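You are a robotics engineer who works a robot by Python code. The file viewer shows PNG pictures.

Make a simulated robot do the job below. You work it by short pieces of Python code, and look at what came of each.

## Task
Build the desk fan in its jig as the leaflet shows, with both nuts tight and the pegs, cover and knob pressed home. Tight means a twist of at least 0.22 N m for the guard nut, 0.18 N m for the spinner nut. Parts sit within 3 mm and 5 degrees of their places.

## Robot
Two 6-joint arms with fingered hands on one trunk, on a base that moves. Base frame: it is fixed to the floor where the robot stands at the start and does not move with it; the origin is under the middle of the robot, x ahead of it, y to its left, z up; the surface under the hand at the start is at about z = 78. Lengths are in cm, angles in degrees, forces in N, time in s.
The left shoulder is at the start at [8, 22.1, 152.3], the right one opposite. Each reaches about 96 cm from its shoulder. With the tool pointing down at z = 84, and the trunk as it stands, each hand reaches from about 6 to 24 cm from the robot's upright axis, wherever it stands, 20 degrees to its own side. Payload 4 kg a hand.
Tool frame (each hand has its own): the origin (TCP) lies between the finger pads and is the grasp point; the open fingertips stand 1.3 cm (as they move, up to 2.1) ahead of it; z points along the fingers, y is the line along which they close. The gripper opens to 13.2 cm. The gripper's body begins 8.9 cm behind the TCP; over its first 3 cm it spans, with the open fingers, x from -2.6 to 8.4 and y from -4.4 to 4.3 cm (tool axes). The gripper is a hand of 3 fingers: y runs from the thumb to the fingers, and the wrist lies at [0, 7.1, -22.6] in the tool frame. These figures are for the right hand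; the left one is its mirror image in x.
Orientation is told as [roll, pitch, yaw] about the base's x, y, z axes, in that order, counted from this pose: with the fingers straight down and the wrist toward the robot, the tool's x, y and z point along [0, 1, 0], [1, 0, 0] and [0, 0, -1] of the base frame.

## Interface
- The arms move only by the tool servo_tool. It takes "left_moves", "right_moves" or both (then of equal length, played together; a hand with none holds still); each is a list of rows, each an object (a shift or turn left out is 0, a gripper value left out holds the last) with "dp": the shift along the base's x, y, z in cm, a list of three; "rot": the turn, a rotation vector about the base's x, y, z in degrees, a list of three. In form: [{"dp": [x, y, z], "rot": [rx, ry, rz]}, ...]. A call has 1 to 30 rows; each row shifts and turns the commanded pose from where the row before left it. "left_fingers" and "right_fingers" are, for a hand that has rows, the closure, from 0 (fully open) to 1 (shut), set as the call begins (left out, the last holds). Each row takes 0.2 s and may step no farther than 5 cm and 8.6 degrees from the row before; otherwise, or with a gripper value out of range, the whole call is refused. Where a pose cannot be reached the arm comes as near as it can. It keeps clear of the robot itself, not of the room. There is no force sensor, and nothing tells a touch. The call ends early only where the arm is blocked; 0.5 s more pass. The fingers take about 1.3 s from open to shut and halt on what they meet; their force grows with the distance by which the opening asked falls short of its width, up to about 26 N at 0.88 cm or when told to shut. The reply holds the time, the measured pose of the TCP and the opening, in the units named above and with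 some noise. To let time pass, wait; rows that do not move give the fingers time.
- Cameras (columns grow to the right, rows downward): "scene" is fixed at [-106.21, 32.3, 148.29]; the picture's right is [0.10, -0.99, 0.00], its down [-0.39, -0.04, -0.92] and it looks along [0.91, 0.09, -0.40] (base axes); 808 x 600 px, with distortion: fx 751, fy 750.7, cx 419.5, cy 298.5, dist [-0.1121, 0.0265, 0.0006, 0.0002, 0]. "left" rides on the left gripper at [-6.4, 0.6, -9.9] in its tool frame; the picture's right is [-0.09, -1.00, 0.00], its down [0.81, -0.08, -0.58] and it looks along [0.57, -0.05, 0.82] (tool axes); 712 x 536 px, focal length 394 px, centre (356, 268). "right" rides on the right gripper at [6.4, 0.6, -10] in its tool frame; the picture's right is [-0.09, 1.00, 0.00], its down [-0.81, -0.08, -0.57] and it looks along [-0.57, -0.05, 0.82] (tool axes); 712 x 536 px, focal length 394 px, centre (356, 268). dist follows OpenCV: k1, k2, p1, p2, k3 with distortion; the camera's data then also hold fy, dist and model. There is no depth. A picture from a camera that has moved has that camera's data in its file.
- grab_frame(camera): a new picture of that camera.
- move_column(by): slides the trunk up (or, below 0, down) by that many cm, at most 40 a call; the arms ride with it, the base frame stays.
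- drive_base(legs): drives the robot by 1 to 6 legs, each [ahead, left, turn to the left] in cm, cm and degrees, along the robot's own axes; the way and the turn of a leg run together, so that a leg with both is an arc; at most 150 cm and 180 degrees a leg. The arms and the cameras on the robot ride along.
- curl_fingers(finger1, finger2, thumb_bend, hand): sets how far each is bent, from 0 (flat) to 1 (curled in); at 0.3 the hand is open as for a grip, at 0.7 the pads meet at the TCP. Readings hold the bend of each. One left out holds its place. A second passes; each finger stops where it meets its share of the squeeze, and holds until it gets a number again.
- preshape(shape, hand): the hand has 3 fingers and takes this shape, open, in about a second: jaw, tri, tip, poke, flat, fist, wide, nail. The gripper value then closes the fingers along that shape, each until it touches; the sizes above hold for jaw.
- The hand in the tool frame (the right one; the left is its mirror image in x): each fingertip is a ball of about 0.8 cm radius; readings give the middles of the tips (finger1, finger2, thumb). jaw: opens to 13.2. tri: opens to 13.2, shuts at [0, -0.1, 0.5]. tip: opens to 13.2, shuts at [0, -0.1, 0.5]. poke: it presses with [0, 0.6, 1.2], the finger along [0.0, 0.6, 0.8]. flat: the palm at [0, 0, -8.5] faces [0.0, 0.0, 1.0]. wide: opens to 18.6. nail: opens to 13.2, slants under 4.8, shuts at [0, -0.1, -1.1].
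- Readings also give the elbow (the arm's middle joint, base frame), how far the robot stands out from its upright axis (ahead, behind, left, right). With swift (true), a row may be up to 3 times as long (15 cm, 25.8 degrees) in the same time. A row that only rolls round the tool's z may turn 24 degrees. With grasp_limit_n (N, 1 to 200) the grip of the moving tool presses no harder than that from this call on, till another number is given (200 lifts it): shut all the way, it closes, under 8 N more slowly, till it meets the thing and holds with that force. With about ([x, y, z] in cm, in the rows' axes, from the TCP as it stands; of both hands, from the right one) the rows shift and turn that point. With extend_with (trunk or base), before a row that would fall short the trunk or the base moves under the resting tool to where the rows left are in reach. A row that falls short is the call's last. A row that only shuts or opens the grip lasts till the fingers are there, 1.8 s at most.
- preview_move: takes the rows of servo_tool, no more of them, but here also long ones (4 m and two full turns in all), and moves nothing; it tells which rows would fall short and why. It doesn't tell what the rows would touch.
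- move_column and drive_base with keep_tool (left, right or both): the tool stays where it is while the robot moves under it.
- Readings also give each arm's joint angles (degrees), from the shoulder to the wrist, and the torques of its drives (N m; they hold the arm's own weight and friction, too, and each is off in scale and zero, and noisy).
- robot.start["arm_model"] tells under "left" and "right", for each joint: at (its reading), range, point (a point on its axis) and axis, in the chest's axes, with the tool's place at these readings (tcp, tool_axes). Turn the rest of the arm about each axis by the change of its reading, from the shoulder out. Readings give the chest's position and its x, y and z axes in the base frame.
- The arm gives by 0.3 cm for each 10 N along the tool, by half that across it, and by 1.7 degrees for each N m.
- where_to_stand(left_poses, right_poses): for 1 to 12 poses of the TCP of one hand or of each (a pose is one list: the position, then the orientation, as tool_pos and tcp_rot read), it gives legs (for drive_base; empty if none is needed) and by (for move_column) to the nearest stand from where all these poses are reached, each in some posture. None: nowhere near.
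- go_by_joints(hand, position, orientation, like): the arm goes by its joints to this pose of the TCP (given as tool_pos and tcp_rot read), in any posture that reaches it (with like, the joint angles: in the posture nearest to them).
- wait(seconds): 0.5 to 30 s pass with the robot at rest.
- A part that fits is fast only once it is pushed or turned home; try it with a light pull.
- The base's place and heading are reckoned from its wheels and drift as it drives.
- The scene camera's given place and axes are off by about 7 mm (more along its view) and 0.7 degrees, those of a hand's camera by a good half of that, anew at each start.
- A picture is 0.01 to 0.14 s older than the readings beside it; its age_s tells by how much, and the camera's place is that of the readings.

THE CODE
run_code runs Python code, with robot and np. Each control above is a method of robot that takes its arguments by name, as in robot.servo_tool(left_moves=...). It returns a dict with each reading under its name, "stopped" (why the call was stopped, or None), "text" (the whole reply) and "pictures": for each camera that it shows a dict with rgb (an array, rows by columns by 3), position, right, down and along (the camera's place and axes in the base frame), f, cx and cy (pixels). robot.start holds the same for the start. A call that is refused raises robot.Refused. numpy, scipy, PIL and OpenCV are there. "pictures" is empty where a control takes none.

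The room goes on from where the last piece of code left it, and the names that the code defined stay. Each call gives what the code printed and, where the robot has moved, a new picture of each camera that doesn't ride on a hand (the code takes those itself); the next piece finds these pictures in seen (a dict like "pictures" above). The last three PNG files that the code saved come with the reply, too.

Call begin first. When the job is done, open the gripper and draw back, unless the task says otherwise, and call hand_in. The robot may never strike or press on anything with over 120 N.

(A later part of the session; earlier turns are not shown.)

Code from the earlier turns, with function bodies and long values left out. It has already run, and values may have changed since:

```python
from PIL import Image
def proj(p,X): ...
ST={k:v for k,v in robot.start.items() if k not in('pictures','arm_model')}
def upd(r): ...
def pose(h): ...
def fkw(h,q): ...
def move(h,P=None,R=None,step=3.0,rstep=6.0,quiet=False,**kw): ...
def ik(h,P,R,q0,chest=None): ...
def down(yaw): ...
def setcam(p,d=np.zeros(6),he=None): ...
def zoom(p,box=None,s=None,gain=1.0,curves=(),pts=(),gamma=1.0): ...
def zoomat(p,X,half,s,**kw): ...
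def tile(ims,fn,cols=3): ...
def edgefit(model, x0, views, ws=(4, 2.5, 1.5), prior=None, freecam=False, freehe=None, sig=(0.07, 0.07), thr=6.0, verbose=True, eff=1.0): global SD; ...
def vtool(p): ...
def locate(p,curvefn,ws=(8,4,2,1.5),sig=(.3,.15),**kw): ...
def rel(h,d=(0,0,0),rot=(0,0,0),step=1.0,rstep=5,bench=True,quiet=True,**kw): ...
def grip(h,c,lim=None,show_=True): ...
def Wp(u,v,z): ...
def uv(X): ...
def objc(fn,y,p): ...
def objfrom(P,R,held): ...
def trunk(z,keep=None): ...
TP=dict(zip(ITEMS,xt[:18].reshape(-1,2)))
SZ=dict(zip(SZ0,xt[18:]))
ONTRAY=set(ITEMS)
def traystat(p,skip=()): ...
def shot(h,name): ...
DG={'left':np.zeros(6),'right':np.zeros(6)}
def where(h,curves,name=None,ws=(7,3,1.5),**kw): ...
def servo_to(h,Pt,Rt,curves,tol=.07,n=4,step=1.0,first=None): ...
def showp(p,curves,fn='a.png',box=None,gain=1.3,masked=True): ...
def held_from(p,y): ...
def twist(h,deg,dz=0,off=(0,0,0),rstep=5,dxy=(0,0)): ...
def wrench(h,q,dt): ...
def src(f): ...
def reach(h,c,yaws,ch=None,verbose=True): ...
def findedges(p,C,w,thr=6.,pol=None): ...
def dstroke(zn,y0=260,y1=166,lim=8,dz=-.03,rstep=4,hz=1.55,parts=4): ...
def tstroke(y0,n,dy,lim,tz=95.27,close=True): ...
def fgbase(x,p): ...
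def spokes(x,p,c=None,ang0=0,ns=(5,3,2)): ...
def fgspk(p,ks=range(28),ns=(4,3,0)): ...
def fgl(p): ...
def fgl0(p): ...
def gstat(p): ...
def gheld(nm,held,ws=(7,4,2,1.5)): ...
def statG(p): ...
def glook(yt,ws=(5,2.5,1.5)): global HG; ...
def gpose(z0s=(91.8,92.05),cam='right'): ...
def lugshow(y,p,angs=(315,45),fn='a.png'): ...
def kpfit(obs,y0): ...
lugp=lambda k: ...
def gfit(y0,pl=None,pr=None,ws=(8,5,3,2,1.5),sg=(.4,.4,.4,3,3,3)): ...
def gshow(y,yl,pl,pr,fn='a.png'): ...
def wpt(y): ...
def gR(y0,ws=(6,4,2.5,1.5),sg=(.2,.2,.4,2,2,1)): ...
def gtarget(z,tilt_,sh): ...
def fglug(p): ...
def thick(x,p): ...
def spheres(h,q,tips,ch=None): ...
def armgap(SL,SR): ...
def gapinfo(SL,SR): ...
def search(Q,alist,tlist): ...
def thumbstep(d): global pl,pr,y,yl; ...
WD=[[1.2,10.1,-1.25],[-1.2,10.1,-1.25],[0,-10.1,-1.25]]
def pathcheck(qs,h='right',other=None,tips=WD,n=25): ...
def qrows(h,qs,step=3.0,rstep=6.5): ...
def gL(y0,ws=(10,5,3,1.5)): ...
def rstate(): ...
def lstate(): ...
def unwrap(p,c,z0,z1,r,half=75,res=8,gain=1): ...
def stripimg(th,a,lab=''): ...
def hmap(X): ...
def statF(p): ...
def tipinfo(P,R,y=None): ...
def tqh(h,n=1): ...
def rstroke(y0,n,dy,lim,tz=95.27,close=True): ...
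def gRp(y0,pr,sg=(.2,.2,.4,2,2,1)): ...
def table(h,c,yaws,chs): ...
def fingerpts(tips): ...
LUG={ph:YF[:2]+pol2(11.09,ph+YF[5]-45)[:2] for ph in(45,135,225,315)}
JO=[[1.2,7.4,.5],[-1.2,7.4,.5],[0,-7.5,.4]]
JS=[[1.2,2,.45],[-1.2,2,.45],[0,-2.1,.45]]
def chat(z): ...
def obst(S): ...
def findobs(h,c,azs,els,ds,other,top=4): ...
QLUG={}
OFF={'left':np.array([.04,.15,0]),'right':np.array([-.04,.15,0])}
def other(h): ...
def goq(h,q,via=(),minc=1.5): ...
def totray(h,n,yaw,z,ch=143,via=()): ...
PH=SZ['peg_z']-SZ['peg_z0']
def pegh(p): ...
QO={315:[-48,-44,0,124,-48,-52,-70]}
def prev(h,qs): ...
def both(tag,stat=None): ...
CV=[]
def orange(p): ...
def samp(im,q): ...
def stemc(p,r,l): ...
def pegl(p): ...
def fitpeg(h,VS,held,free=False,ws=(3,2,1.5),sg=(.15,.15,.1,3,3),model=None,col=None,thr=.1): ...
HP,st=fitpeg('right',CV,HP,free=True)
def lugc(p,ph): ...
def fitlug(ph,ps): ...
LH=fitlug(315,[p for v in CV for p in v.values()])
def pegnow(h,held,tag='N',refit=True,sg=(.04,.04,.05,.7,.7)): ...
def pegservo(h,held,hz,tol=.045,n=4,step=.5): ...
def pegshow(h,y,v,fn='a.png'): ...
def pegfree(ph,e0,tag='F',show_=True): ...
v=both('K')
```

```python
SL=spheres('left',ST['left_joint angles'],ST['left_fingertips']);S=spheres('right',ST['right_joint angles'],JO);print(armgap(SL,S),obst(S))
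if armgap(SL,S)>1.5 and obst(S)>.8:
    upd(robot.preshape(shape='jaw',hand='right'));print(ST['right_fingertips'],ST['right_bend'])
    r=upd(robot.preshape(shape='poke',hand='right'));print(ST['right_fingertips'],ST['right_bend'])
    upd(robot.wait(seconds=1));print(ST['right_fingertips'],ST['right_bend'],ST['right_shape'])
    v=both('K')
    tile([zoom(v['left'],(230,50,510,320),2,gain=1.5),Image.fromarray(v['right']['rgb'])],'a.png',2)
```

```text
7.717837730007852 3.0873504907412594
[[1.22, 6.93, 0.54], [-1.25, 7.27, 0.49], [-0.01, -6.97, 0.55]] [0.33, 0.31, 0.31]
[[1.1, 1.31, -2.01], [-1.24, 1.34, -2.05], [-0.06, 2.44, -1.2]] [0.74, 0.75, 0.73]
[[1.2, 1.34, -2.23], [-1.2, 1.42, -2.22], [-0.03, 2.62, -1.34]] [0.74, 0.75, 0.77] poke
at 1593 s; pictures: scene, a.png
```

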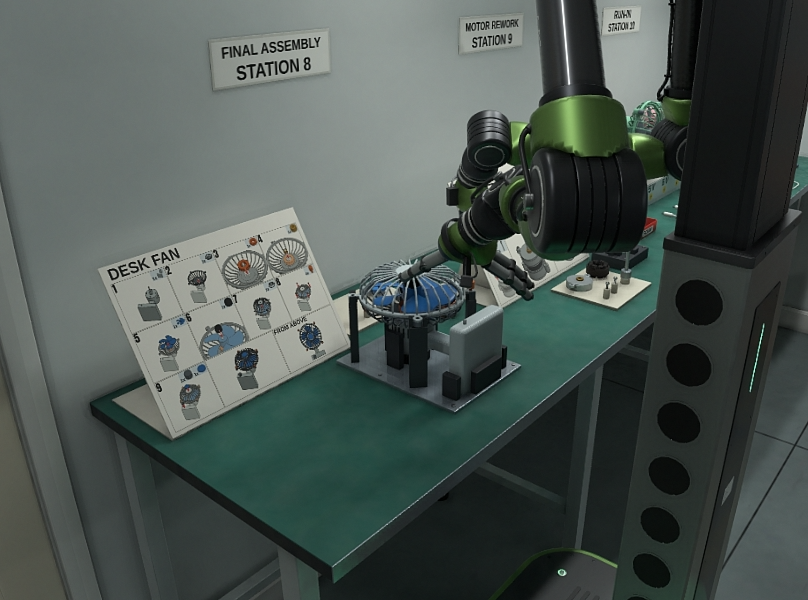

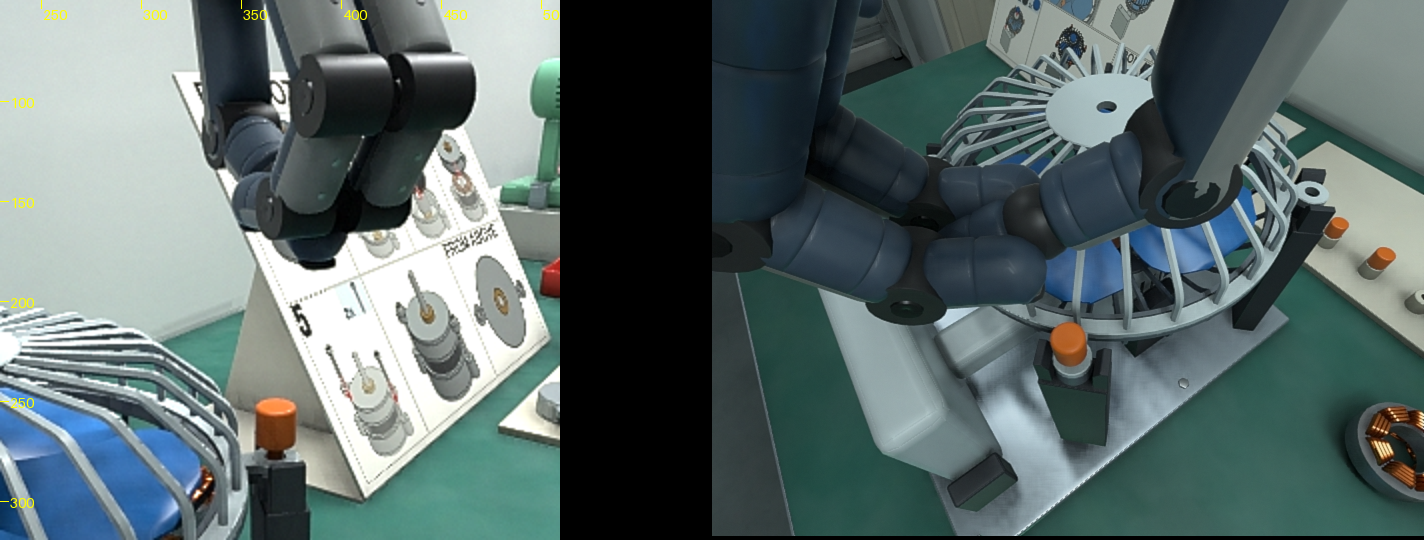

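```python
upd(robot.preshape(shape='jaw',hand='right'));grip('right',1-4.5/13.2,200)
upd(robot.wait(seconds=.5));TH=np.array(ST['right_fingertips'][2]);TH[0]=0
def thumbat(h,X,yaw,n=3,step=.8):
    R=down(yaw);return servo_to(h,Wp(*X)-R@TH,R,statF,tol=.08,n=n,step=step)
def force(h,T0):
    t=(np.array(ST[h+'_joint torques'])+tqh(h,1))/2;return wrench(h,ST[h+'_joint angles'],t-T0)
def pegz(cam,e0):
    p=shot(cam,'Z'+cam);p['d']=DG[cam].copy();setcam(p,p['d']);locate(p,statF,ws=(5,2.5,1.5),verbose=False);return p
yw=145
P,R,p=thumbat('right',LH+[0,0,.58+PH+2.2],yw)
P,R,p=thumbat('right',LH+[0,0,.58+PH+1.35],yw,n=2,step=.4)
rel('right',(0,0,-.15),step=.08);T0=tqh('right',2)
ims=[]
for i in range(6):
    rel('right',(0,0,-.25),step=.125);F,M=force('right',T0)
    p=pegz('left',0);ims.append(zoomat(p,Wp(*LH)+[0,0,1.2],32,7,gain=1.5,curves=[np.concatenate(objc(pegh,np.r_[LH,0,0,0],p))]))
    P,R=pose('right');print(i,'tip',uv(P+R@np.array(ST['right_fingertips'][2]))-LH,ST['right_fingertips'][2],'F',F)
    if abs(F[2])>25: break
tile(ims,'a.png',3)
```

```text
grip 0.6590909090909091 open 4.47 [0.56, 0.56, 0.56] [[1.16, 2.99, 0.43], [-1.22, 3.09, 0.52], [-0.03, -3.14, 0.4]]
 err [2.07 2.77 1.85] [-3.24  1.99  5.75]
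 err [ 0.09  0.01 -0.01] [0.   0.34 0.36]
 err [-0.04 -0.02 -0.03] [-0.46 -0.03 -0.14]
 err [-0.04 -0.01  0.82] [-0.46 -0.03 -0.13]
 err [ 0.01 -0.05  0.01] [ 0.09 -0.05 -0.11]
0 tip [ 0.11 -0.03  3.  ] [-0.03, -3.14, 0.4] F [ 2.02 -1.69  0.58]
1 tip [0.16 0.23 2.94] [-0.02, -3.27, 0.48] F [ 0.4  -2.13 -2.75]
2 tip [0.14 0.12 2.9 ] [0.05, -3.33, 0.38] F [-2.26  0.4  -7.15]
3 tip [ 0.   -0.03  2.5 ] [0.01, -3.19, 0.38] F [ 0.02  0.12 -6.33]
4 tip [0.09 0.07 2.35] [0.01, -3.19, 0.38] F [-0.08  0.21 -7.66]
5 tip [-0.01  0.1   2.25] [0.01, -3.19, 0.38] F [ -1.94   0.67 -10.55]
at 1614 s; pictures: scene, a.png
```

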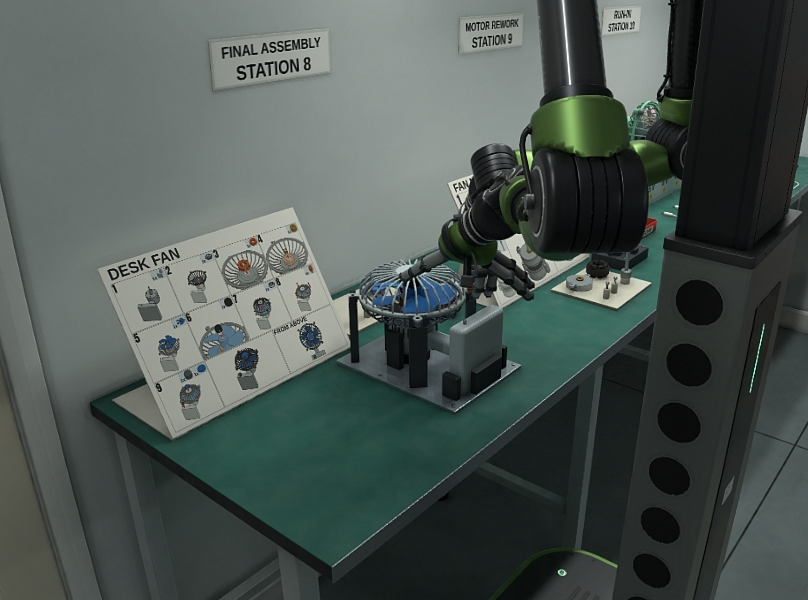

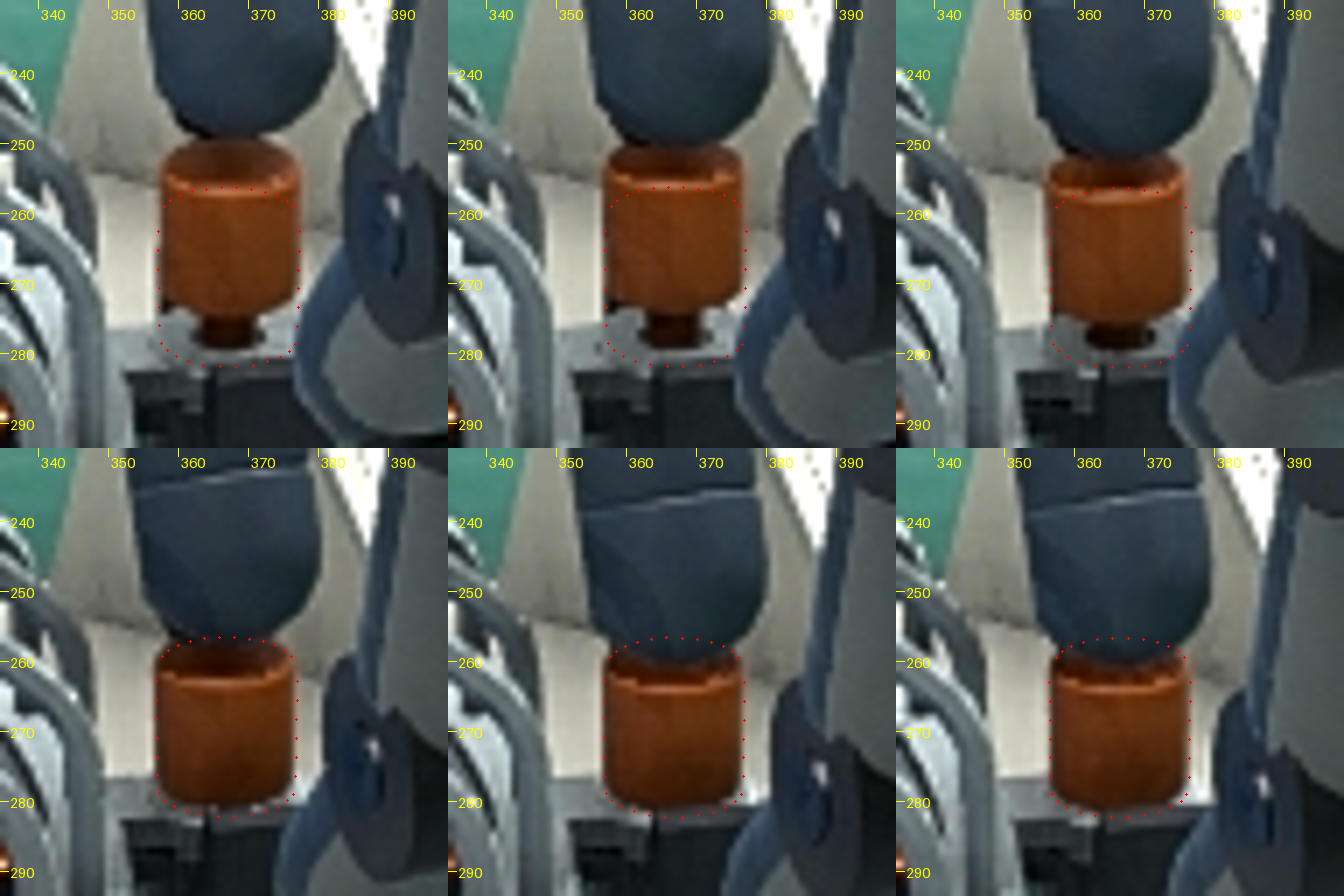

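```python
for i in range(3):
    rel('right',(0,0,-.2),step=.1);F,M=force('right',T0)
    P,R=pose('right');print(i,'tip',uv(P+R@np.array(ST['right_fingertips'][2]))-LH,ST['right_fingertips'][2],'F',F)
    if abs(F[2])>19: break
rel('right',(0,0,1.5),step=.4);rel('right',(0,0,2.5),step=1)
y,v=pegfree(315,.1)
```

```text
0 tip [-0.    0.13  2.25] [-0.03, -3.15, 0.37] F [ -2.14   0.64 -13.16]
1 tip [-0.01  0.11  2.22] [-0.03, -3.15, 0.37] F [ -1.26   2.11 -17.95]
2 tip [-0.01  0.12  2.25] [-0.03, -3.15, 0.37] F [ -4.08   1.91 -23.86]
peg at [-0.02  0.01  0.06] lean [-0.58  1.18] score 57
at 1621 s; pictures: scene, a.png
```

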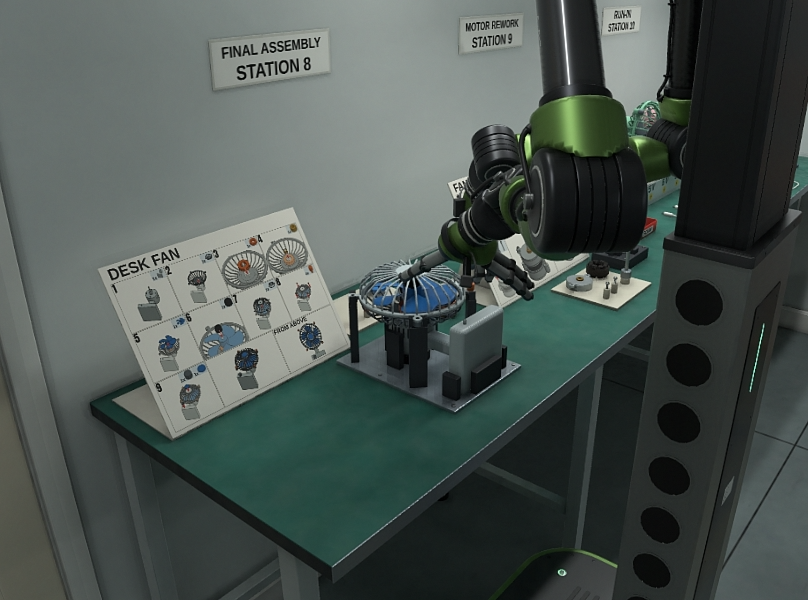

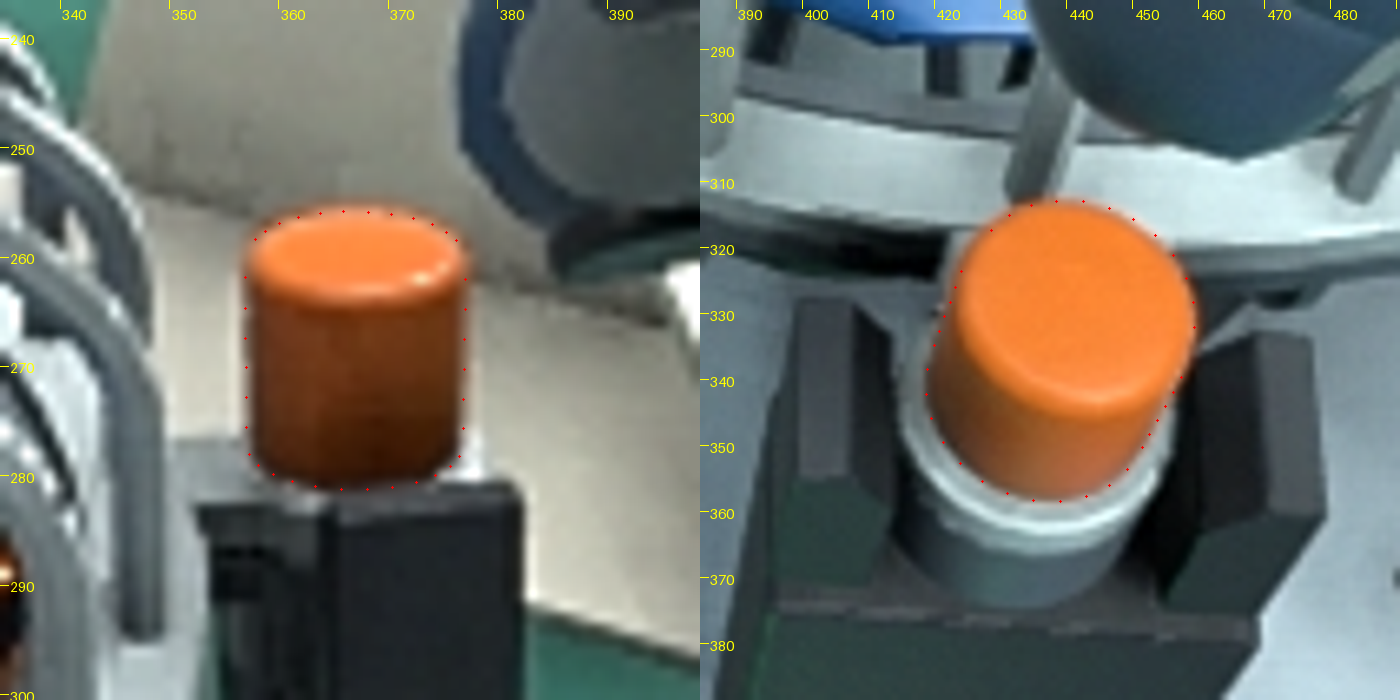

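```python
PEGS={315:LH.copy()}
print('135');findobs('left',(*LUG[135],92.5),(20,35,50,62),(25,30),(24,28),spheres('right',QLUG[135],JS))
QLUG['225r']=reach('right',(*LUG[225],94.4),[209],None,False)[209];print(QLUG)
print('225');findobs('left',(*LUG[225],92.5),(-20,0,20,40,60,80),(25,30),(26,30),spheres('right',QLUG['225r'],JS))
print('45');findobs('right',(*LUG[45],92.5),(115,130,145,160,175),(25,30),(24,28),spheres('left',QLUG[45],JS))
print('225 left');findobs('right',(*LUG[225],92.5),(115,130,145,155),(25,30),(24,28),spheres('left',QLUG[225],JS))
```

```text
135
left az 35 el 25 d 24 [  13.  -20.    0.  109.   15.  -40. -159.] margin 13 gap 3.5 obst 4.6
left az 35 el 30 d 28 [  15.  -21.    0.  116.   11.  -48. -161.] margin 11 gap 3.6 obst 8.8
left az 50 el 25 d 24 [   0.  -26.    0.  113.  -19.  -39. -115.] margin 34 gap 4.1 obst 3.0
left az 50 el 25 d 28 [   8.  -30.    0.  118.  -10.  -38. -127.] margin 29 gap 6.3 obst 6.3
left az 50 el 30 d 28 [   3.  -28.    0.  121.  -17.  -47. -123.] margin 26 gap 4.2 obst 7.0
left az 62 el 25 d 28 [-11. -33.   0. 120. -38. -50. -87.] margin 27 gap 5.7 obst 4.8
left az 62 el 30 d 28 [-13. -30.   0. 122. -37. -59. -92.] margin 25 gap 3.4 obst 5.4
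{315: array([ -47.24,  -11.02,    0.  ,  102.22,  -39.16,  -82.64, -100.97]), 135: array([-46.02,  35.23,   0.  ,  40.28, -37.8 , -89.94, -67.38]), 225: array([ -31.22,  -20.61,    0.  ,  109.94,  -35.89,  -70.45, -113.8 ]), 45: array([-38.55,  20.08,   0.  ,  65.04, -39.32, -91.92, -80.04]), '225r': array([ -55.99,   -0.46,    0.  ,   91.88,  -20.83,  -56.7 , -146.31])}
225
left az 60 el 25 d 26 [-51. -53.   0. 124. -54. -68. -44.] margin 13 gap 7.9 obst 9.2
left az 60 el 30 d 26 [-43. -51.   0. 128. -50. -68. -58.] margin 15 gap 6.1 obst 9.6
left az 60 el 30 d 30 [-60. -57.   0. 132. -49. -79. -45.] margin 9 gap 8.9 obst 13.1
left az 80 el 30 d 26 [ -73.  -39.    0.  125.  -42. -109.  -30.] margin 6 gap 3.8 obst 8.4
45
right az 115 el 25 d 28 [-42. -26.   0. 116. -50. -78. -60.] margin 31 gap 3.0 obst 4.4
right az 130 el 25 d 28 [-23. -29.   0. 117. -38. -52. -87.] margin 30 gap 5.3 obst 6.1
right az 130 el 30 d 28 [-24. -26.   0. 119. -37. -61. -92.] margin 28 gap 3.1 obst 6.8
right az 145 el 25 d 24 [ -10.  -21.    0.  110.  -15.  -39. -121.] margin 37 gap 3.7 obst 4.4
right az 145 el 25 d 28 [  -4.  -25.    0.  115.   -6.  -40. -132.] margin 32 gap 5.9 obst 8.2
right az 145 el 30 d 28 [  -8.  -23.    0.  117.  -13.  -48. -128.] margin 30 gap 3.8 obst 8.5
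right az 160 el 25 d 24 [   0.  -15.    0.  105.   16.  -41. -161.] margin 11 gap 3.6 obst 6.6
right az 160 el 30 d 28 [   3.  -16.    0.  112.   12.  -50. -162.] margin 10 gap 3.8 obst 8.8
225 left
right az 130 el 25 d 28 [-84. -23.   0. 114. -50. -99. -44.] margin 16 gap 5.1 obst 7.4
right az 130 el 30 d 28 [ -81.  -20.    0.  116.  -48. -102.  -52.] margin 13 gap 3.0 obst 8.0
right az 145 el 25 d 28 [-70. -31.   0. 118. -50. -75. -60.] margin 29 gap 6.6 obst 5.8
right az 145 el 30 d 28 [-69. -27.   0. 120. -46. -80. -69.] margin 27 gap 4.4 obst 6.1
right az 155 el 25 d 28 [-55. -33.   0. 120. -43. -56. -78.] margin 27 gap 7.3 obst 4.3
right az 155 el 30 d 28 [-56. -30.   0. 122. -40. -64. -85.] margin 25 gap 5.2 obst 4.9
at 1621 s; pictures: none, as the robot has not moved
```

```python
QO[135]=[8,-30,0,118,-10,-38,-127]
def pickpeg(h,n,yaw,ch,via=(),lim=8):
    upd(robot.preshape(shape='jaw',hand=h)) if ST[h+'_shape']!='jaw' else None
    grip(h,1-3.0/13.2,10,show_=False)
    R=down(yaw);Ph=Wp(*TP[n],86)-R@OFF[h];q=reach(h,uv(Ph),[yaw],ch,False)[yaw]
    dz=ST['chest position'][2]-ch
    qh,e=ik(h,Ph+[0,0,max(dz,16)],R,q)
    goq(h,qh,via)
    trunk(ch)
    if abs(ST['chest position'][2]-ch)>1: raise Exception('trunk')
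    move(h,Ph,R,step=2,quiet=True)
    P,R_,p=servo_to(h,Wp(*TP[n],83.4)-R@OFF[h],R,traystat,tol=.1,n=3,step=.8)
    P,R_,p=servo_to(h,Wp(*TP[n],81.47)-R@OFF[h],R,traystat,tol=.075,n=4,step=.5,first=(P,R_,p))
    grip(h,1,lim)
    P,R_,p=where(h,lambda p:traystat(p,skip=(n,)),name='pk')
    hd=held_from(p,np.r_[TP[n],SZ['peg_z0'],0,0,0]);print('held',hd[0])
    rel(h,(0,0,1.6),step=.4);rel(h,(0,0,2.4),step=.8)
    p2=shot(h,'pkb');print(ST[h+'_fingertips']);ONTRAY.discard(n)
    tile([zoom(p,(286,220,426,400),4,gain=1.6),zoom(p2,(286,220,426,400),4,gain=1.6)],'a.png',2)
    return hd
rel('right',(0,0,5),step=1.5)
via=[[-15,-38,0,124,-5,-43,-135]]
if prev('left',[ST['left_joint angles'],*via,QO[135]]): goq('left',QO[135],via=via)
print(obst(spheres('left',ST['left_joint angles'],WD,chat(152))))
```

```text
5 every row is in reach
left path gap 6.2 obst 3.4
2.9239266166312503
at 1625 s; pictures: scene
```

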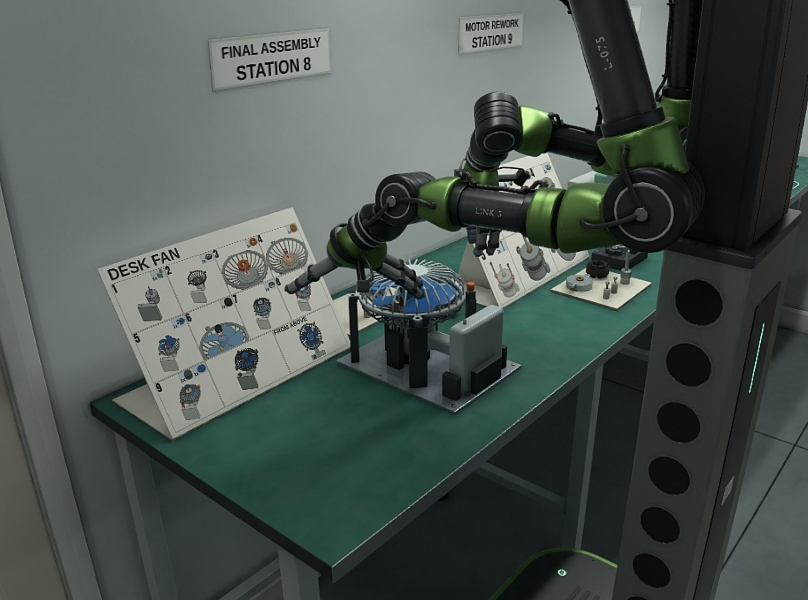

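```python
QKL=[15,-15,0,128,0,-60,-140]
print(uv(fkw('left',np.array(QKL,float))[0]),[round(obst(spheres('left',QKL,WD,chat(z))),1) for z in(157.6,152,146,142)])
if prev('left',[ST['left_joint angles'],QKL]):
    goq('left',QKL)
    HP0=pickpeg('right','peg3',160,152)
```

```text
[-31.9   54.72 111.54] [np.float64(16.4), np.float64(11.9), np.float64(7.3), np.float64(4.8)]
3 every row is in reach
left path gap 11.6 obst 6.2
right path gap 12.5 obst 2.7
chest [0.51, 8.29, 151.97] L [-32.04  54.98 105.72] R [ 1.55 69.09 96.52] []
 err [0.12 0.09 2.28] [ 0.24 -0.1   0.02]
 err [-0.04 -0.03  0.12] [-0.15  0.21  0.01]
 err [ 0.01  0.07 -0.03] [ 0.12 -0.2   0.02]
 err [0.01 0.07 1.9 ] [ 0.12 -0.2   0.02]
 err [ 0.06 -0.    0.08] [ 0.13 -0.23  0.  ]
 err [-0.09  0.02  0.  ] [-0.26  0.1  -0.01]
 err [ 0.05 -0.06  0.02] [0.07 0.39 0.  ]
grip 1 open 0.34 [0.7, 0.68, 0.69] [[1.18, 0.79, 0.36], [-1.19, 1.23, 0.59], [-0.02, -0.88, 0.44]]
held [-0.1   0.17  1.43]
[[1.2, 0.8, 0.46], [-1.31, 1.13, 0.64], [-0.02, -0.88, 0.44]]
at 1648 s; pictures: scene, a.png
```

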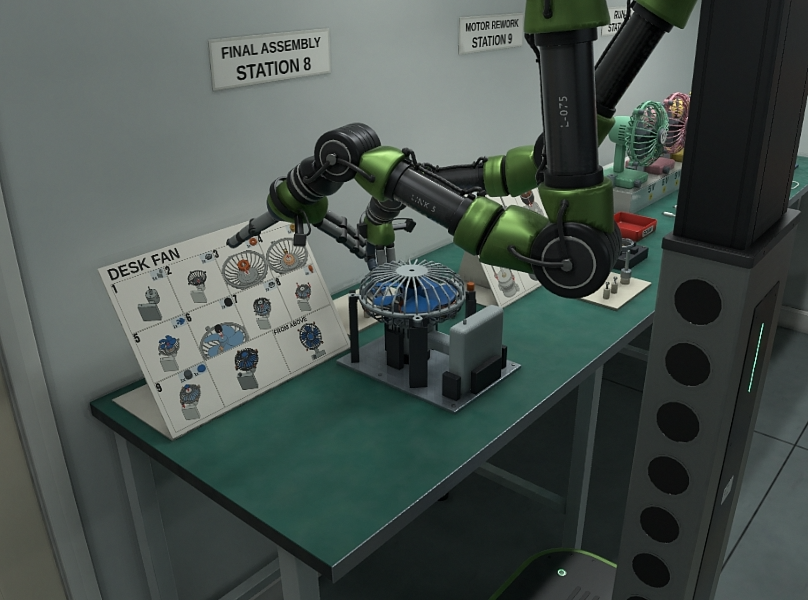

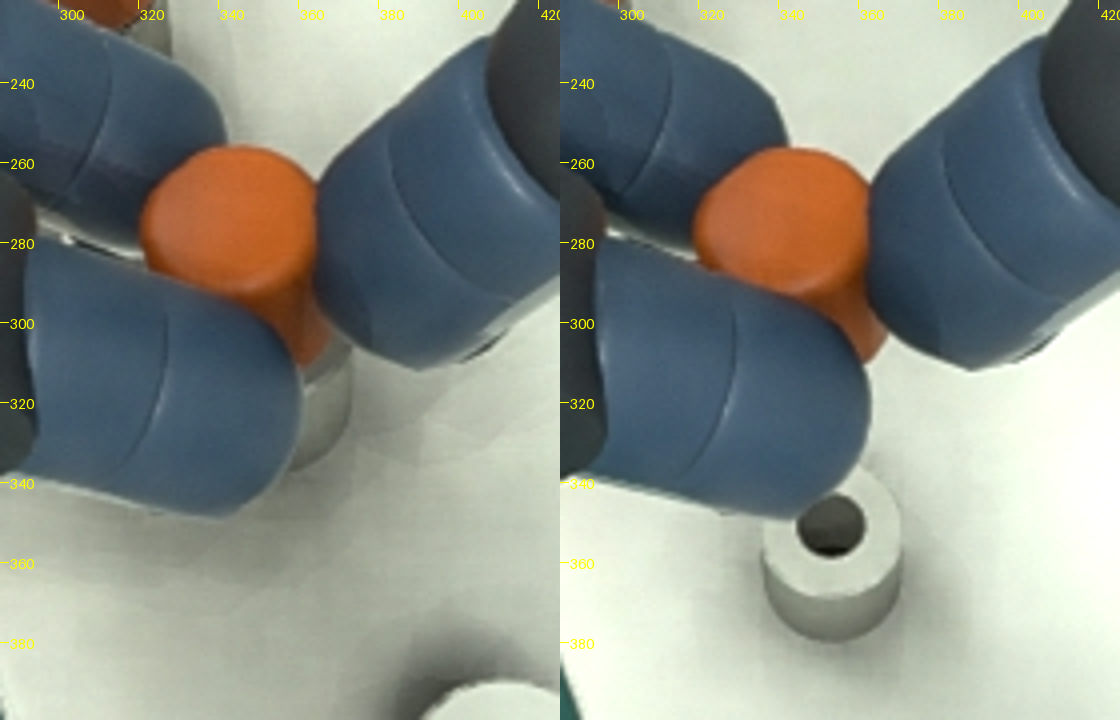

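```python
def tolug(h,ph,yaw,qseed,qo,via=(),dys=(0,32,-50),held0=None):
    global LH,HP,CV
    o=other(h)
    rel(h,(0,0,102.5-pose(h)[0][2]-(157.6-ST['chest position'][2])),step=2.5)
    trunk(157.6)
    Rl=down(yaw);Pl=Wp(*LUG[ph],98.4)-Rl@OFF[h]
    q,e=ik(h,Pl,Rl,qseed);q2,e=ik(h,Pl+[0,0,4],Rl,q);goq(h,q,via=[q2],minc=1.2)
    if not prev(o,[ST[o+'_joint angles'],*via,qo]): raise Exception('observer')
    goq(o,qo,via=via)
    calib(h,ph,dys,held0)
def calib(h,ph,dys,held0):
    global LH,HP,CV
    o=other(h);CV=[]
    for i,d in enumerate(dys):
        if d: twist(h,d,off=OFF[h],rstep=7)
        CV.append(both('C%d'%i))
    twist(h,-sum(dys),off=OFF[h],rstep=7)
    HP,_=fitpeg(h,CV,held0,ws=(6,4,2.5,1.5),sg=(.2,.2,.15,5,5))
    LH=fitlug(ph,[p for v in CV for p in v.values()]);ims=[]
    for cam,hf in((o,28),(h,45)):
        for v in CV:
            y=objfrom(*vtool(v[h]),HP);ims.append(zoomat(v[cam],Wp(*y[:3]),hf,250/hf,gain=1.6,curves=[np.concatenate(objc(pegl,y,v[cam]))]))
    tile(ims,'a.png',len(CV))
HPR1=HP
tolug('right',135,119,QLUG[135],QO[135],dys=(0,36,-52),held0=(HPR1[0]+[0,.08,.03],HPR1[1]))
showp(CV[0]['left'],statF(CV[0]['left']),'b.png',box=(200,100,712,536))
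```

```text
chest [0.52, 8.33, 157.65] L [-31.87  55.07 111.23] R [  1.79  68.76 102.32] []
right path gap 1.9 obst 2.3
3 every row is in reach
left path gap 1.9 obst 6.3
n [25, 36, 35, 36, 34, 33] med [1.29 0.33 0.31 0.23 0.45 0.33] held [0.03 0.37 1.05] axis [4.82 2.42] stem [0.27 1.36]
n [35, 38, 42, 38, 33, 35] med [0.82 0.15 0.97 0.14 0.52 0.11]
lug [-17.64  57.38  92.3 ] [-0.   -0.01  0.04]
at 1664 s; pictures: scene, a.png, b.png
```

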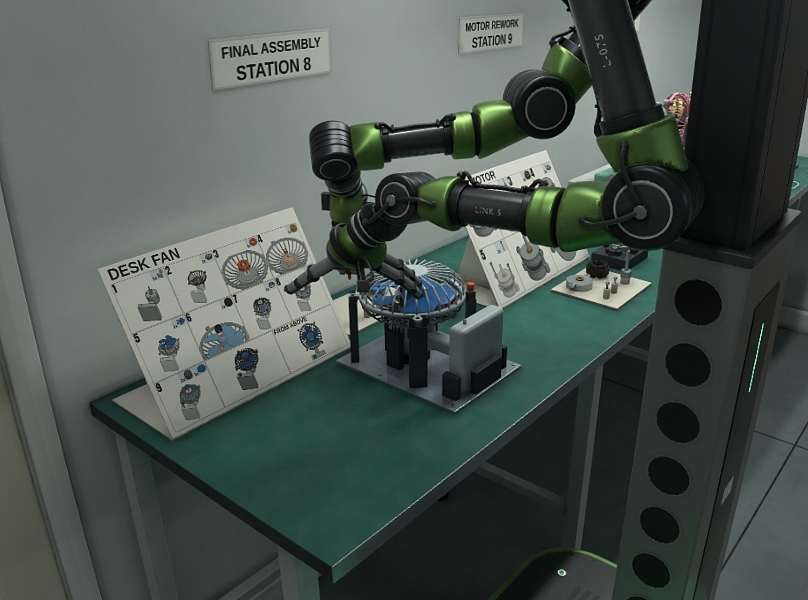

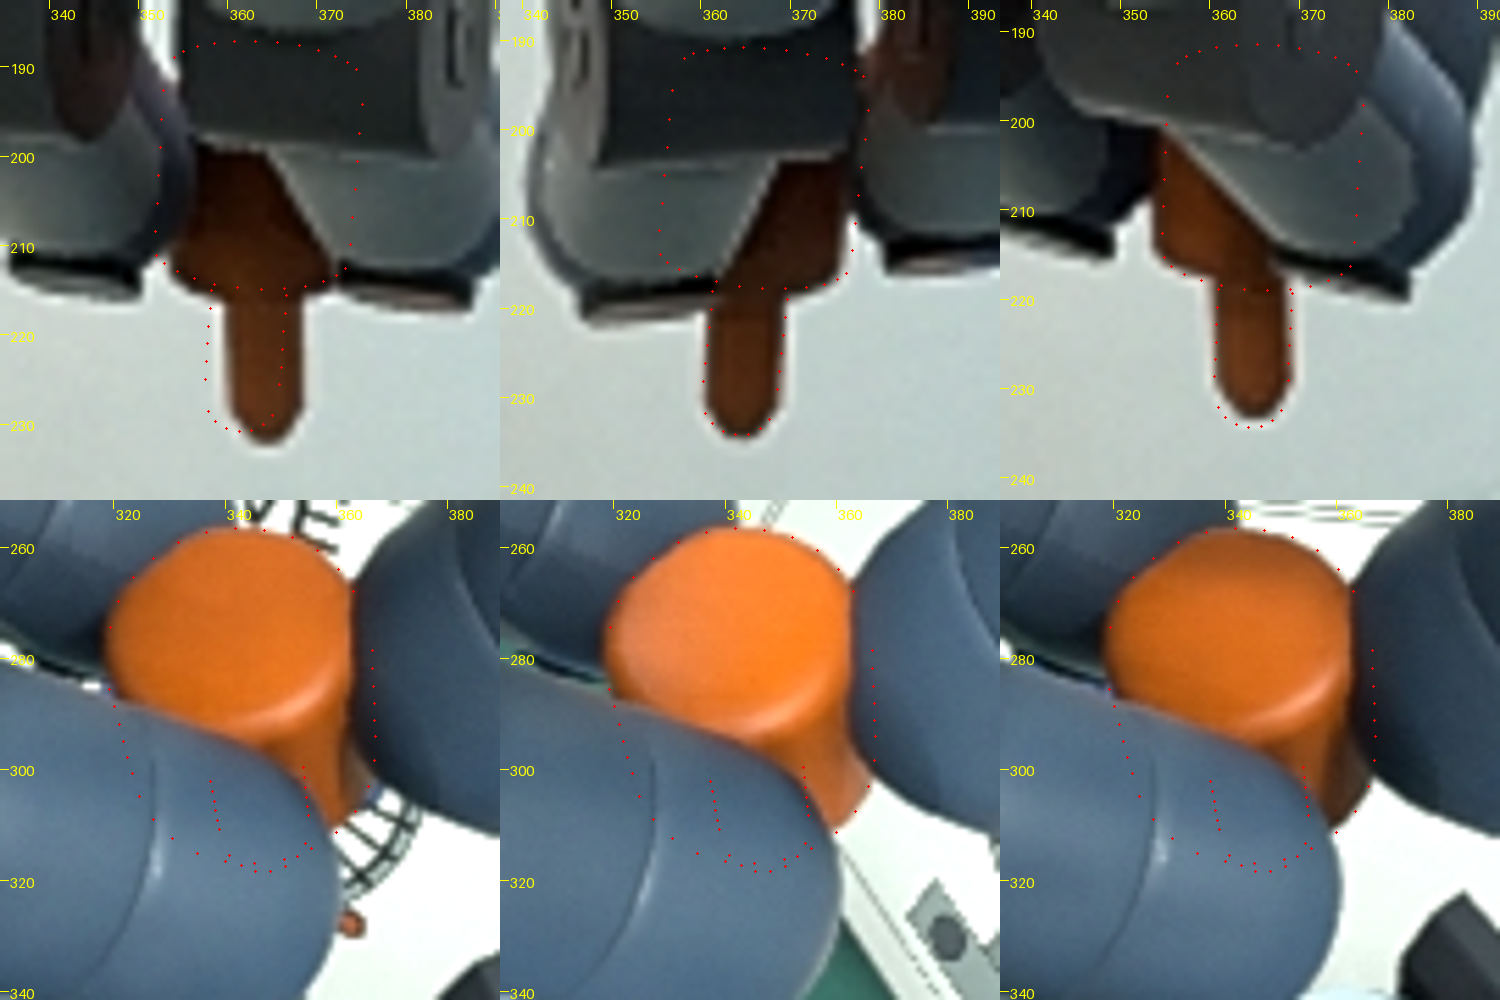

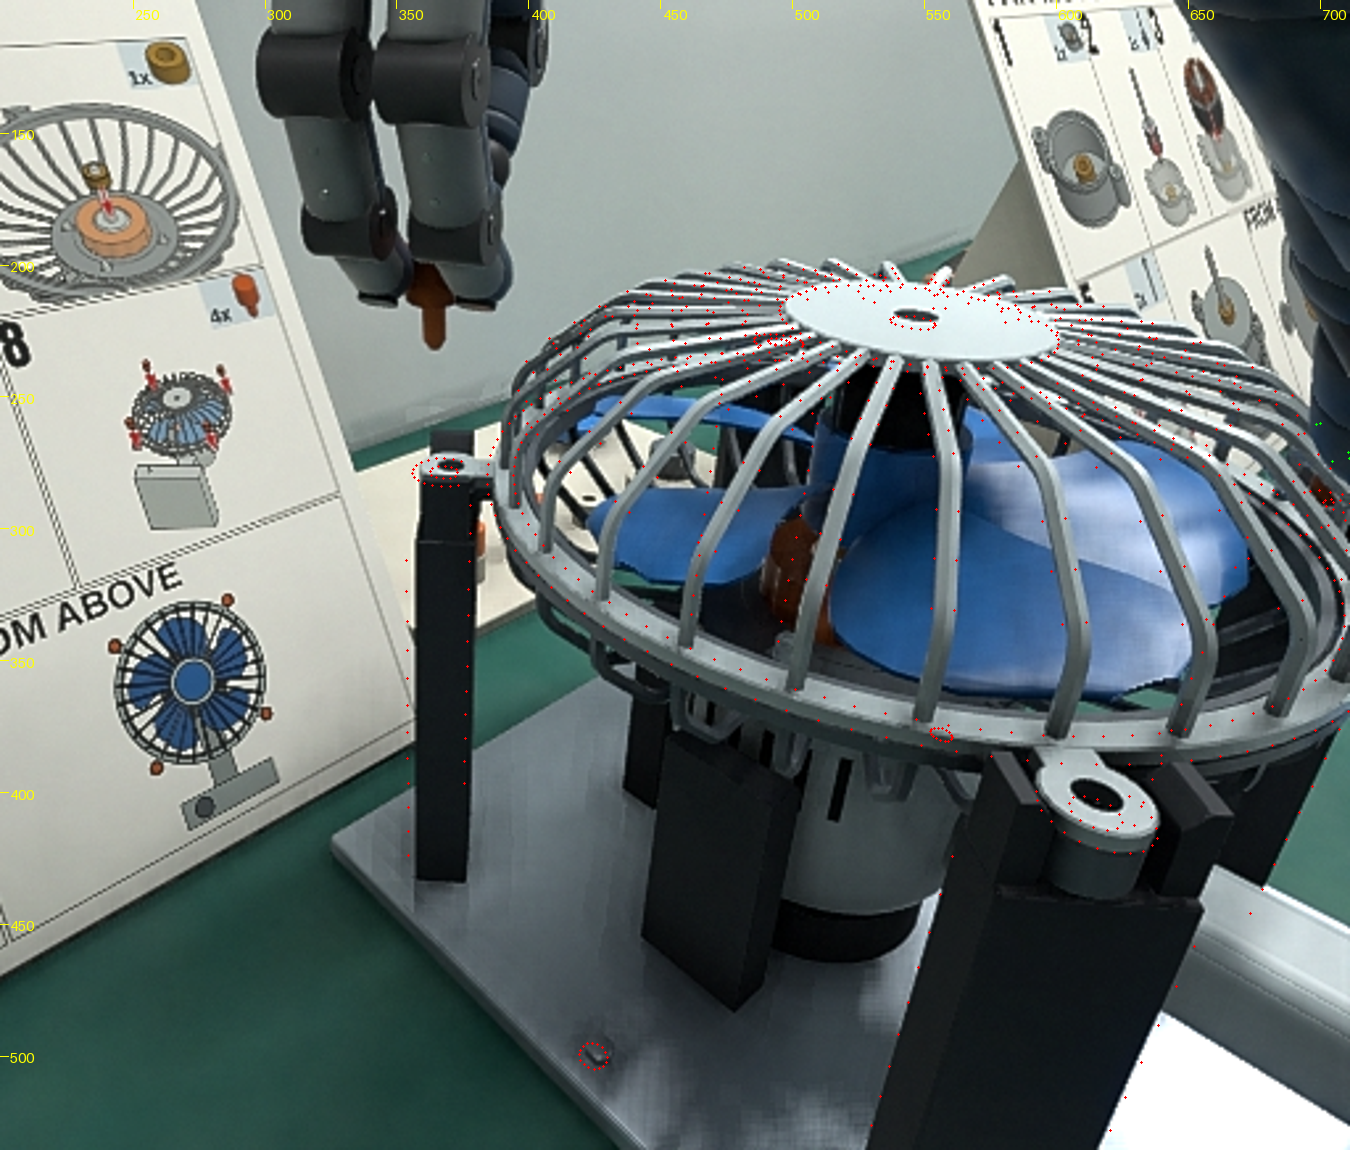

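```python
def score(p,stat):
    sc=0
    for c in stat(p):
        c=c[0] if isinstance(c,tuple) else c
        ok,m,n,wt=findedges(p,c,1.5);r=((proj(p,c)-m)*n).sum(1);sc+=(ok*wt*np.exp(-(r/.5)**2)).sum()
    return sc
def relocate(p,stat=None,st=.25):
    stat=stat or statF;res=[]
    for base in(p['d'].copy(),np.zeros(6)):
        for a,b in((0,0),(1,0),(-1,0),(0,1),(0,-1)):
            p['d']=base+np.r_[st*(a*p['right']+b*p['down']),0,0,0];setcam(p,p['d'])
            locate(p,stat,ws=(5,3,2,1.5),verbose=False);res.append((score(p,stat),p['d'].copy()))
    s,d=max(res,key=lambda t:t[0]);p['d']=d;setcam(p,d);DG[p['h']]=d.copy();print(p['h'],'d',d,[round(r[0]) for r in res])
import time;t0=time.time()
relocate(CV[0]['left']);print(time.time()-t0)
for v in CV:
    p=v['left'];p['d']=DG['left'].copy();setcam(p,p['d']);locate(p,statF,ws=(2,1.5),verbose=False);print(score(p,statF),score(v['right'],statF),v['right']['d'])
def both(tag,stat=None):
    vs={};stat=stat or statF
    for cam in('left','right'):
        p=shot(cam,tag+cam);p['d']=DG[cam].copy();setcam(p,p['d']);locate(p,stat,ws=(5,3,2,1.5),verbose=False);DG[cam]=p['d'].copy();vs[cam]=p
    return vs
def calshow(h):
    o=other(h);ims=[]
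    for cam,hf in((o,28),(h,45)):
        for v in CV:
            y=objfrom(*vtool(v[h]),HP);ims.append(zoomat(v[cam],Wp(*y[:3]),hf,250/hf,gain=1.6,curves=[np.concatenate(objc(pegl,y,v[cam]))]))
    tile(ims,'a.png',len(CV))
HP,_=fitpeg('right',CV,(HPR1[0]+[0,.08,.03],HPR1[1]),ws=(6,4,2.5,1.5),sg=(.2,.2,.15,5,5))
LH=fitlug(135,[p for v in CV for p in v.values()]);calshow('right')
showp(CV[0]['left'],statF(CV[0]['left']),'b.png',box=(300,150,712,536))
```

```text
left d [-0.2   0.06  0.12  0.13  0.22  0.08] [431, 225, 431, 432, 242, 431, 226, 431, 430, 235]
27.062439918518066
430.50810797178025 121.59244685952986 [-0.    0.11 -0.01  0.04  0.03  0.12]
440.75498643143277 111.61448277753617 [-0.06  0.16  0.07  0.01 -0.    0.1 ]
421.4753718688165 133.34245324083736 [-0.06  0.13  0.04  0.15 -0.02  0.12]
n [35, 35, 32, 35, 34, 34] med [0.18 0.33 0.25 0.18 0.26 0.25] held [-0.12  0.32  1.33] axis [1.14 5.04] stem [0.27 1.36]
n [44, 38, 44, 37, 44, 35] med [0.18 0.18 0.19 0.14 0.18 0.12]
lug [-17.65  57.39  92.27] [-0.01  0.    0.01]
at 1664 s; pictures: a.png, b.png
```

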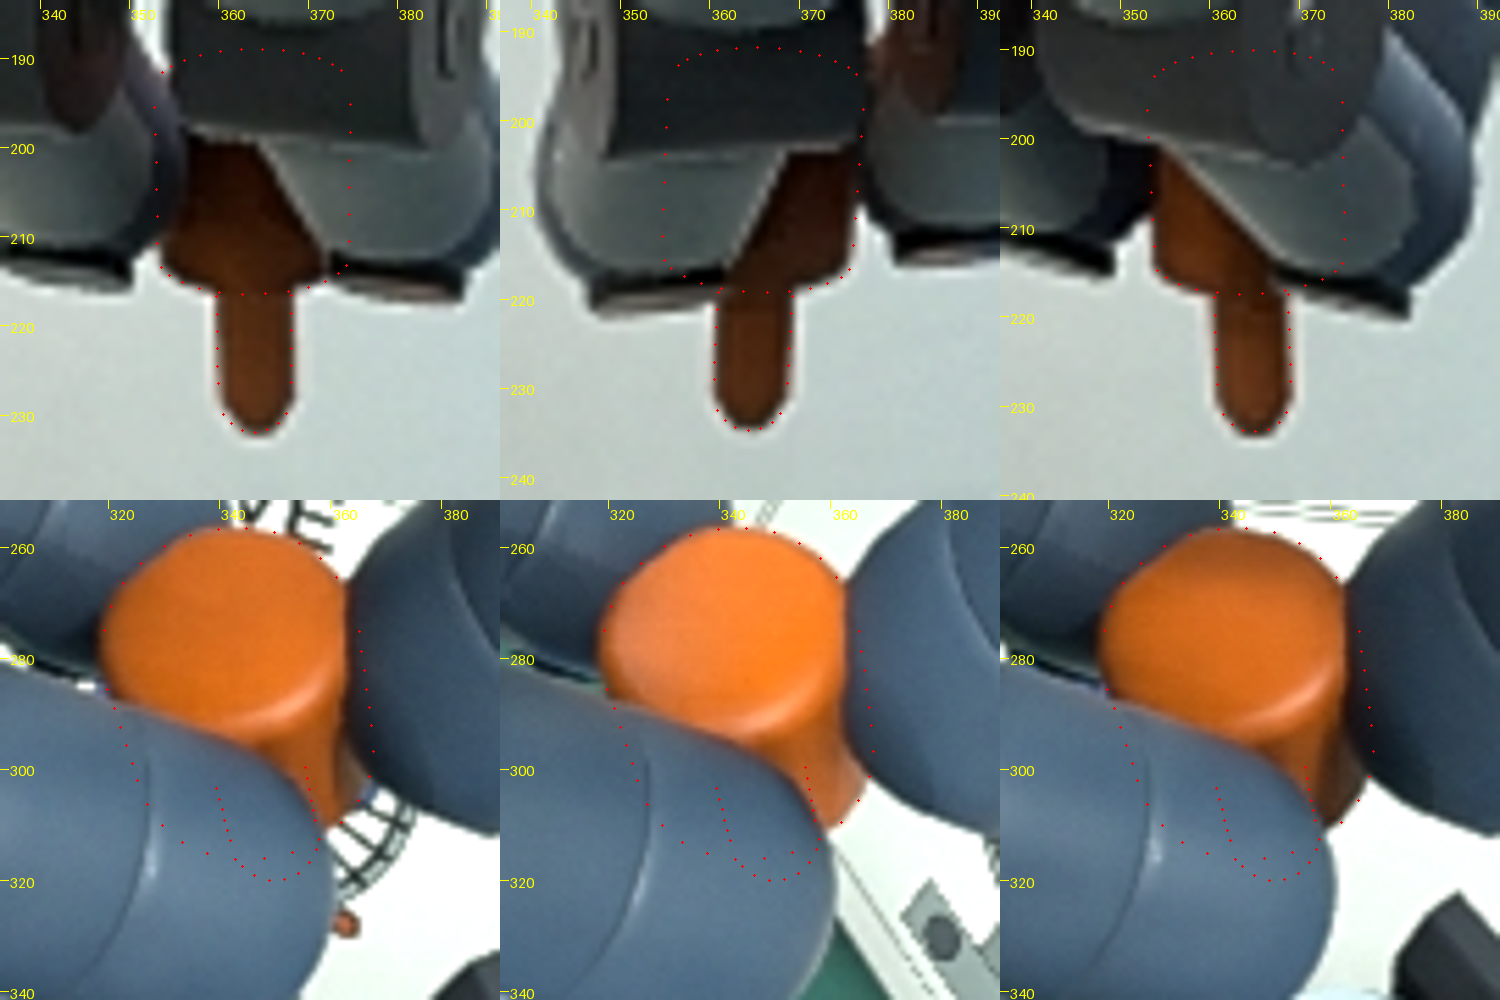

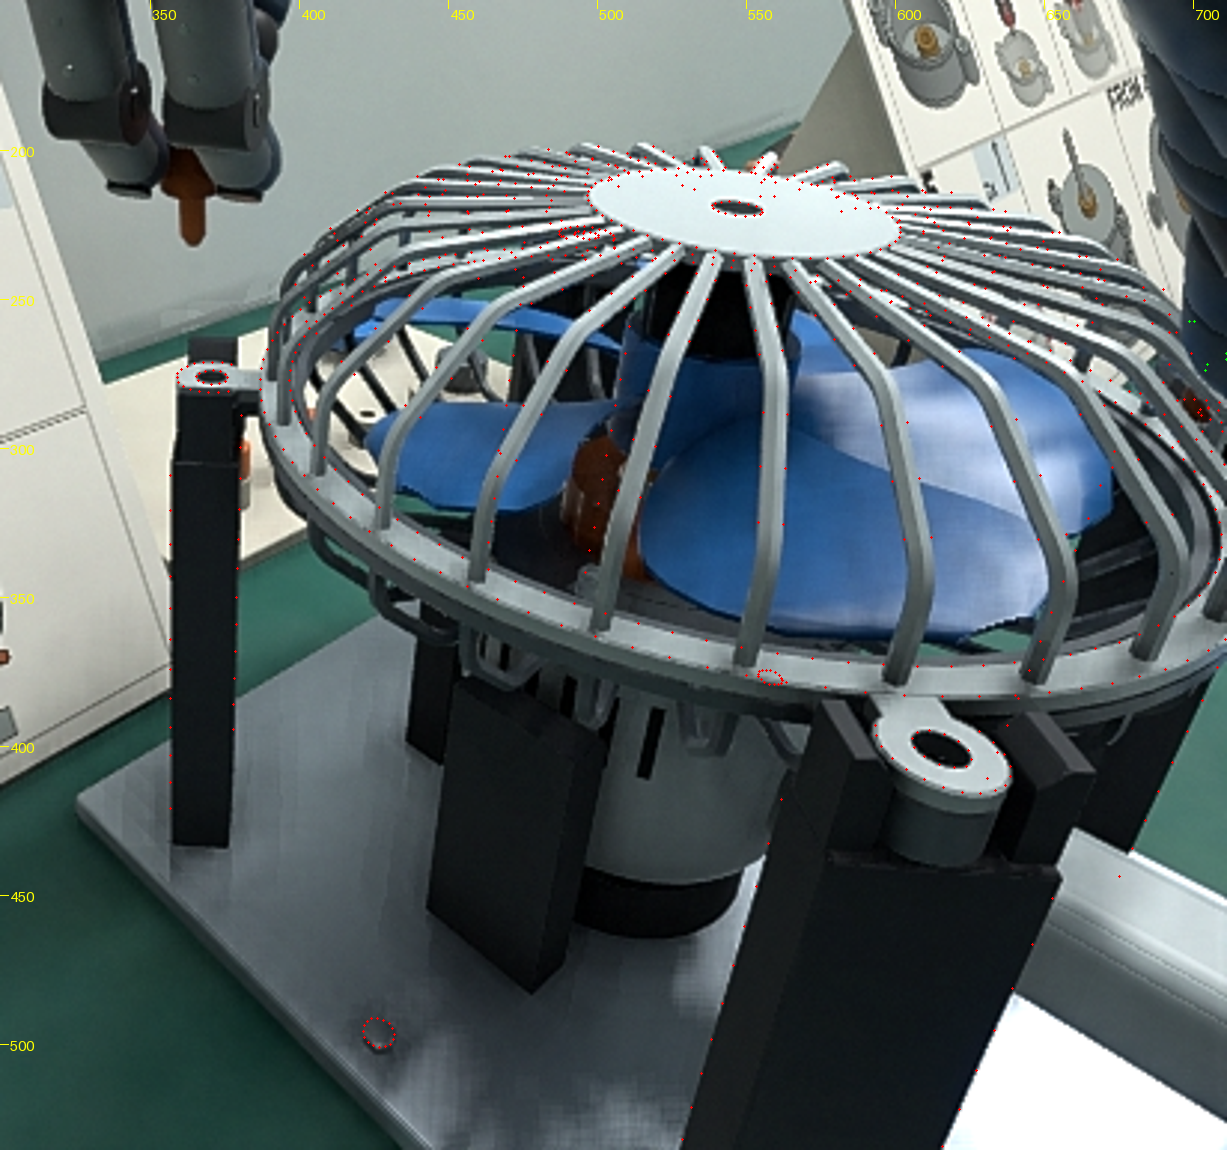

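```python
y,v,hd=pegservo('right',HP,1.0,n=2,step=.8)
y,v,hd=pegservo('right',HP,.3)
print(score(v['left'],statF),score(v['right'],statF))
pegshow('right',y,v)
```

```text
n [36, 36] med [0.18 0.4 ] held [-0.12  0.33  1.33] axis [1.23 5.12] stem [0.27 1.36]
  tip off [-0.52  0.16  3.27] lean [-3.81 -3.4 ] e 4.63 TCP [-17.73  57.56  98.26] [[1.2, 0.8, 0.46], [-1.19, 1.2, 0.53], [-0.02, -0.88, 0.44]]
n [39, 35] med [0.22 0.19] held [-0.12  0.33  1.33] axis [1.25 5.26] stem [0.27 1.36]
  tip off [0.13 0.18 0.9 ] lean [-0.39 -0.2 ] e 2.26 TCP [-16.98  57.62  95.87] [[1.2, 0.8, 0.46], [-1.19, 1.2, 0.53], [-0.02, -0.88, 0.44]]
n [41, 35] med [0.25 0.18] held [-0.13  0.33  1.33] axis [1.25 5.21] stem [0.27 1.36]
  tip off [0.12 0.18 0.9 ] lean [-0.34 -0.19] e 2.26 TCP [-16.97  57.62  95.87] [[1.2, 0.8, 0.46], [-1.19, 1.2, 0.53], [-0.02, -0.88, 0.44]]
n [42, 34] med [0.16 0.23] held [-0.13  0.32  1.34] axis [1.66 4.93] stem [0.27 1.36]
  tip off [ 0.01 -0.03  0.31] lean [ 0.39 -0.04] e 1.67 TCP [-17.02  57.39  95.36] [[1.2, 0.8, 0.46], [-1.19, 1.2, 0.53], [-0.02, -0.88, 0.44]]
432.4917261326302 86.38020764802856
at 1671 s; pictures: scene, a.png
```

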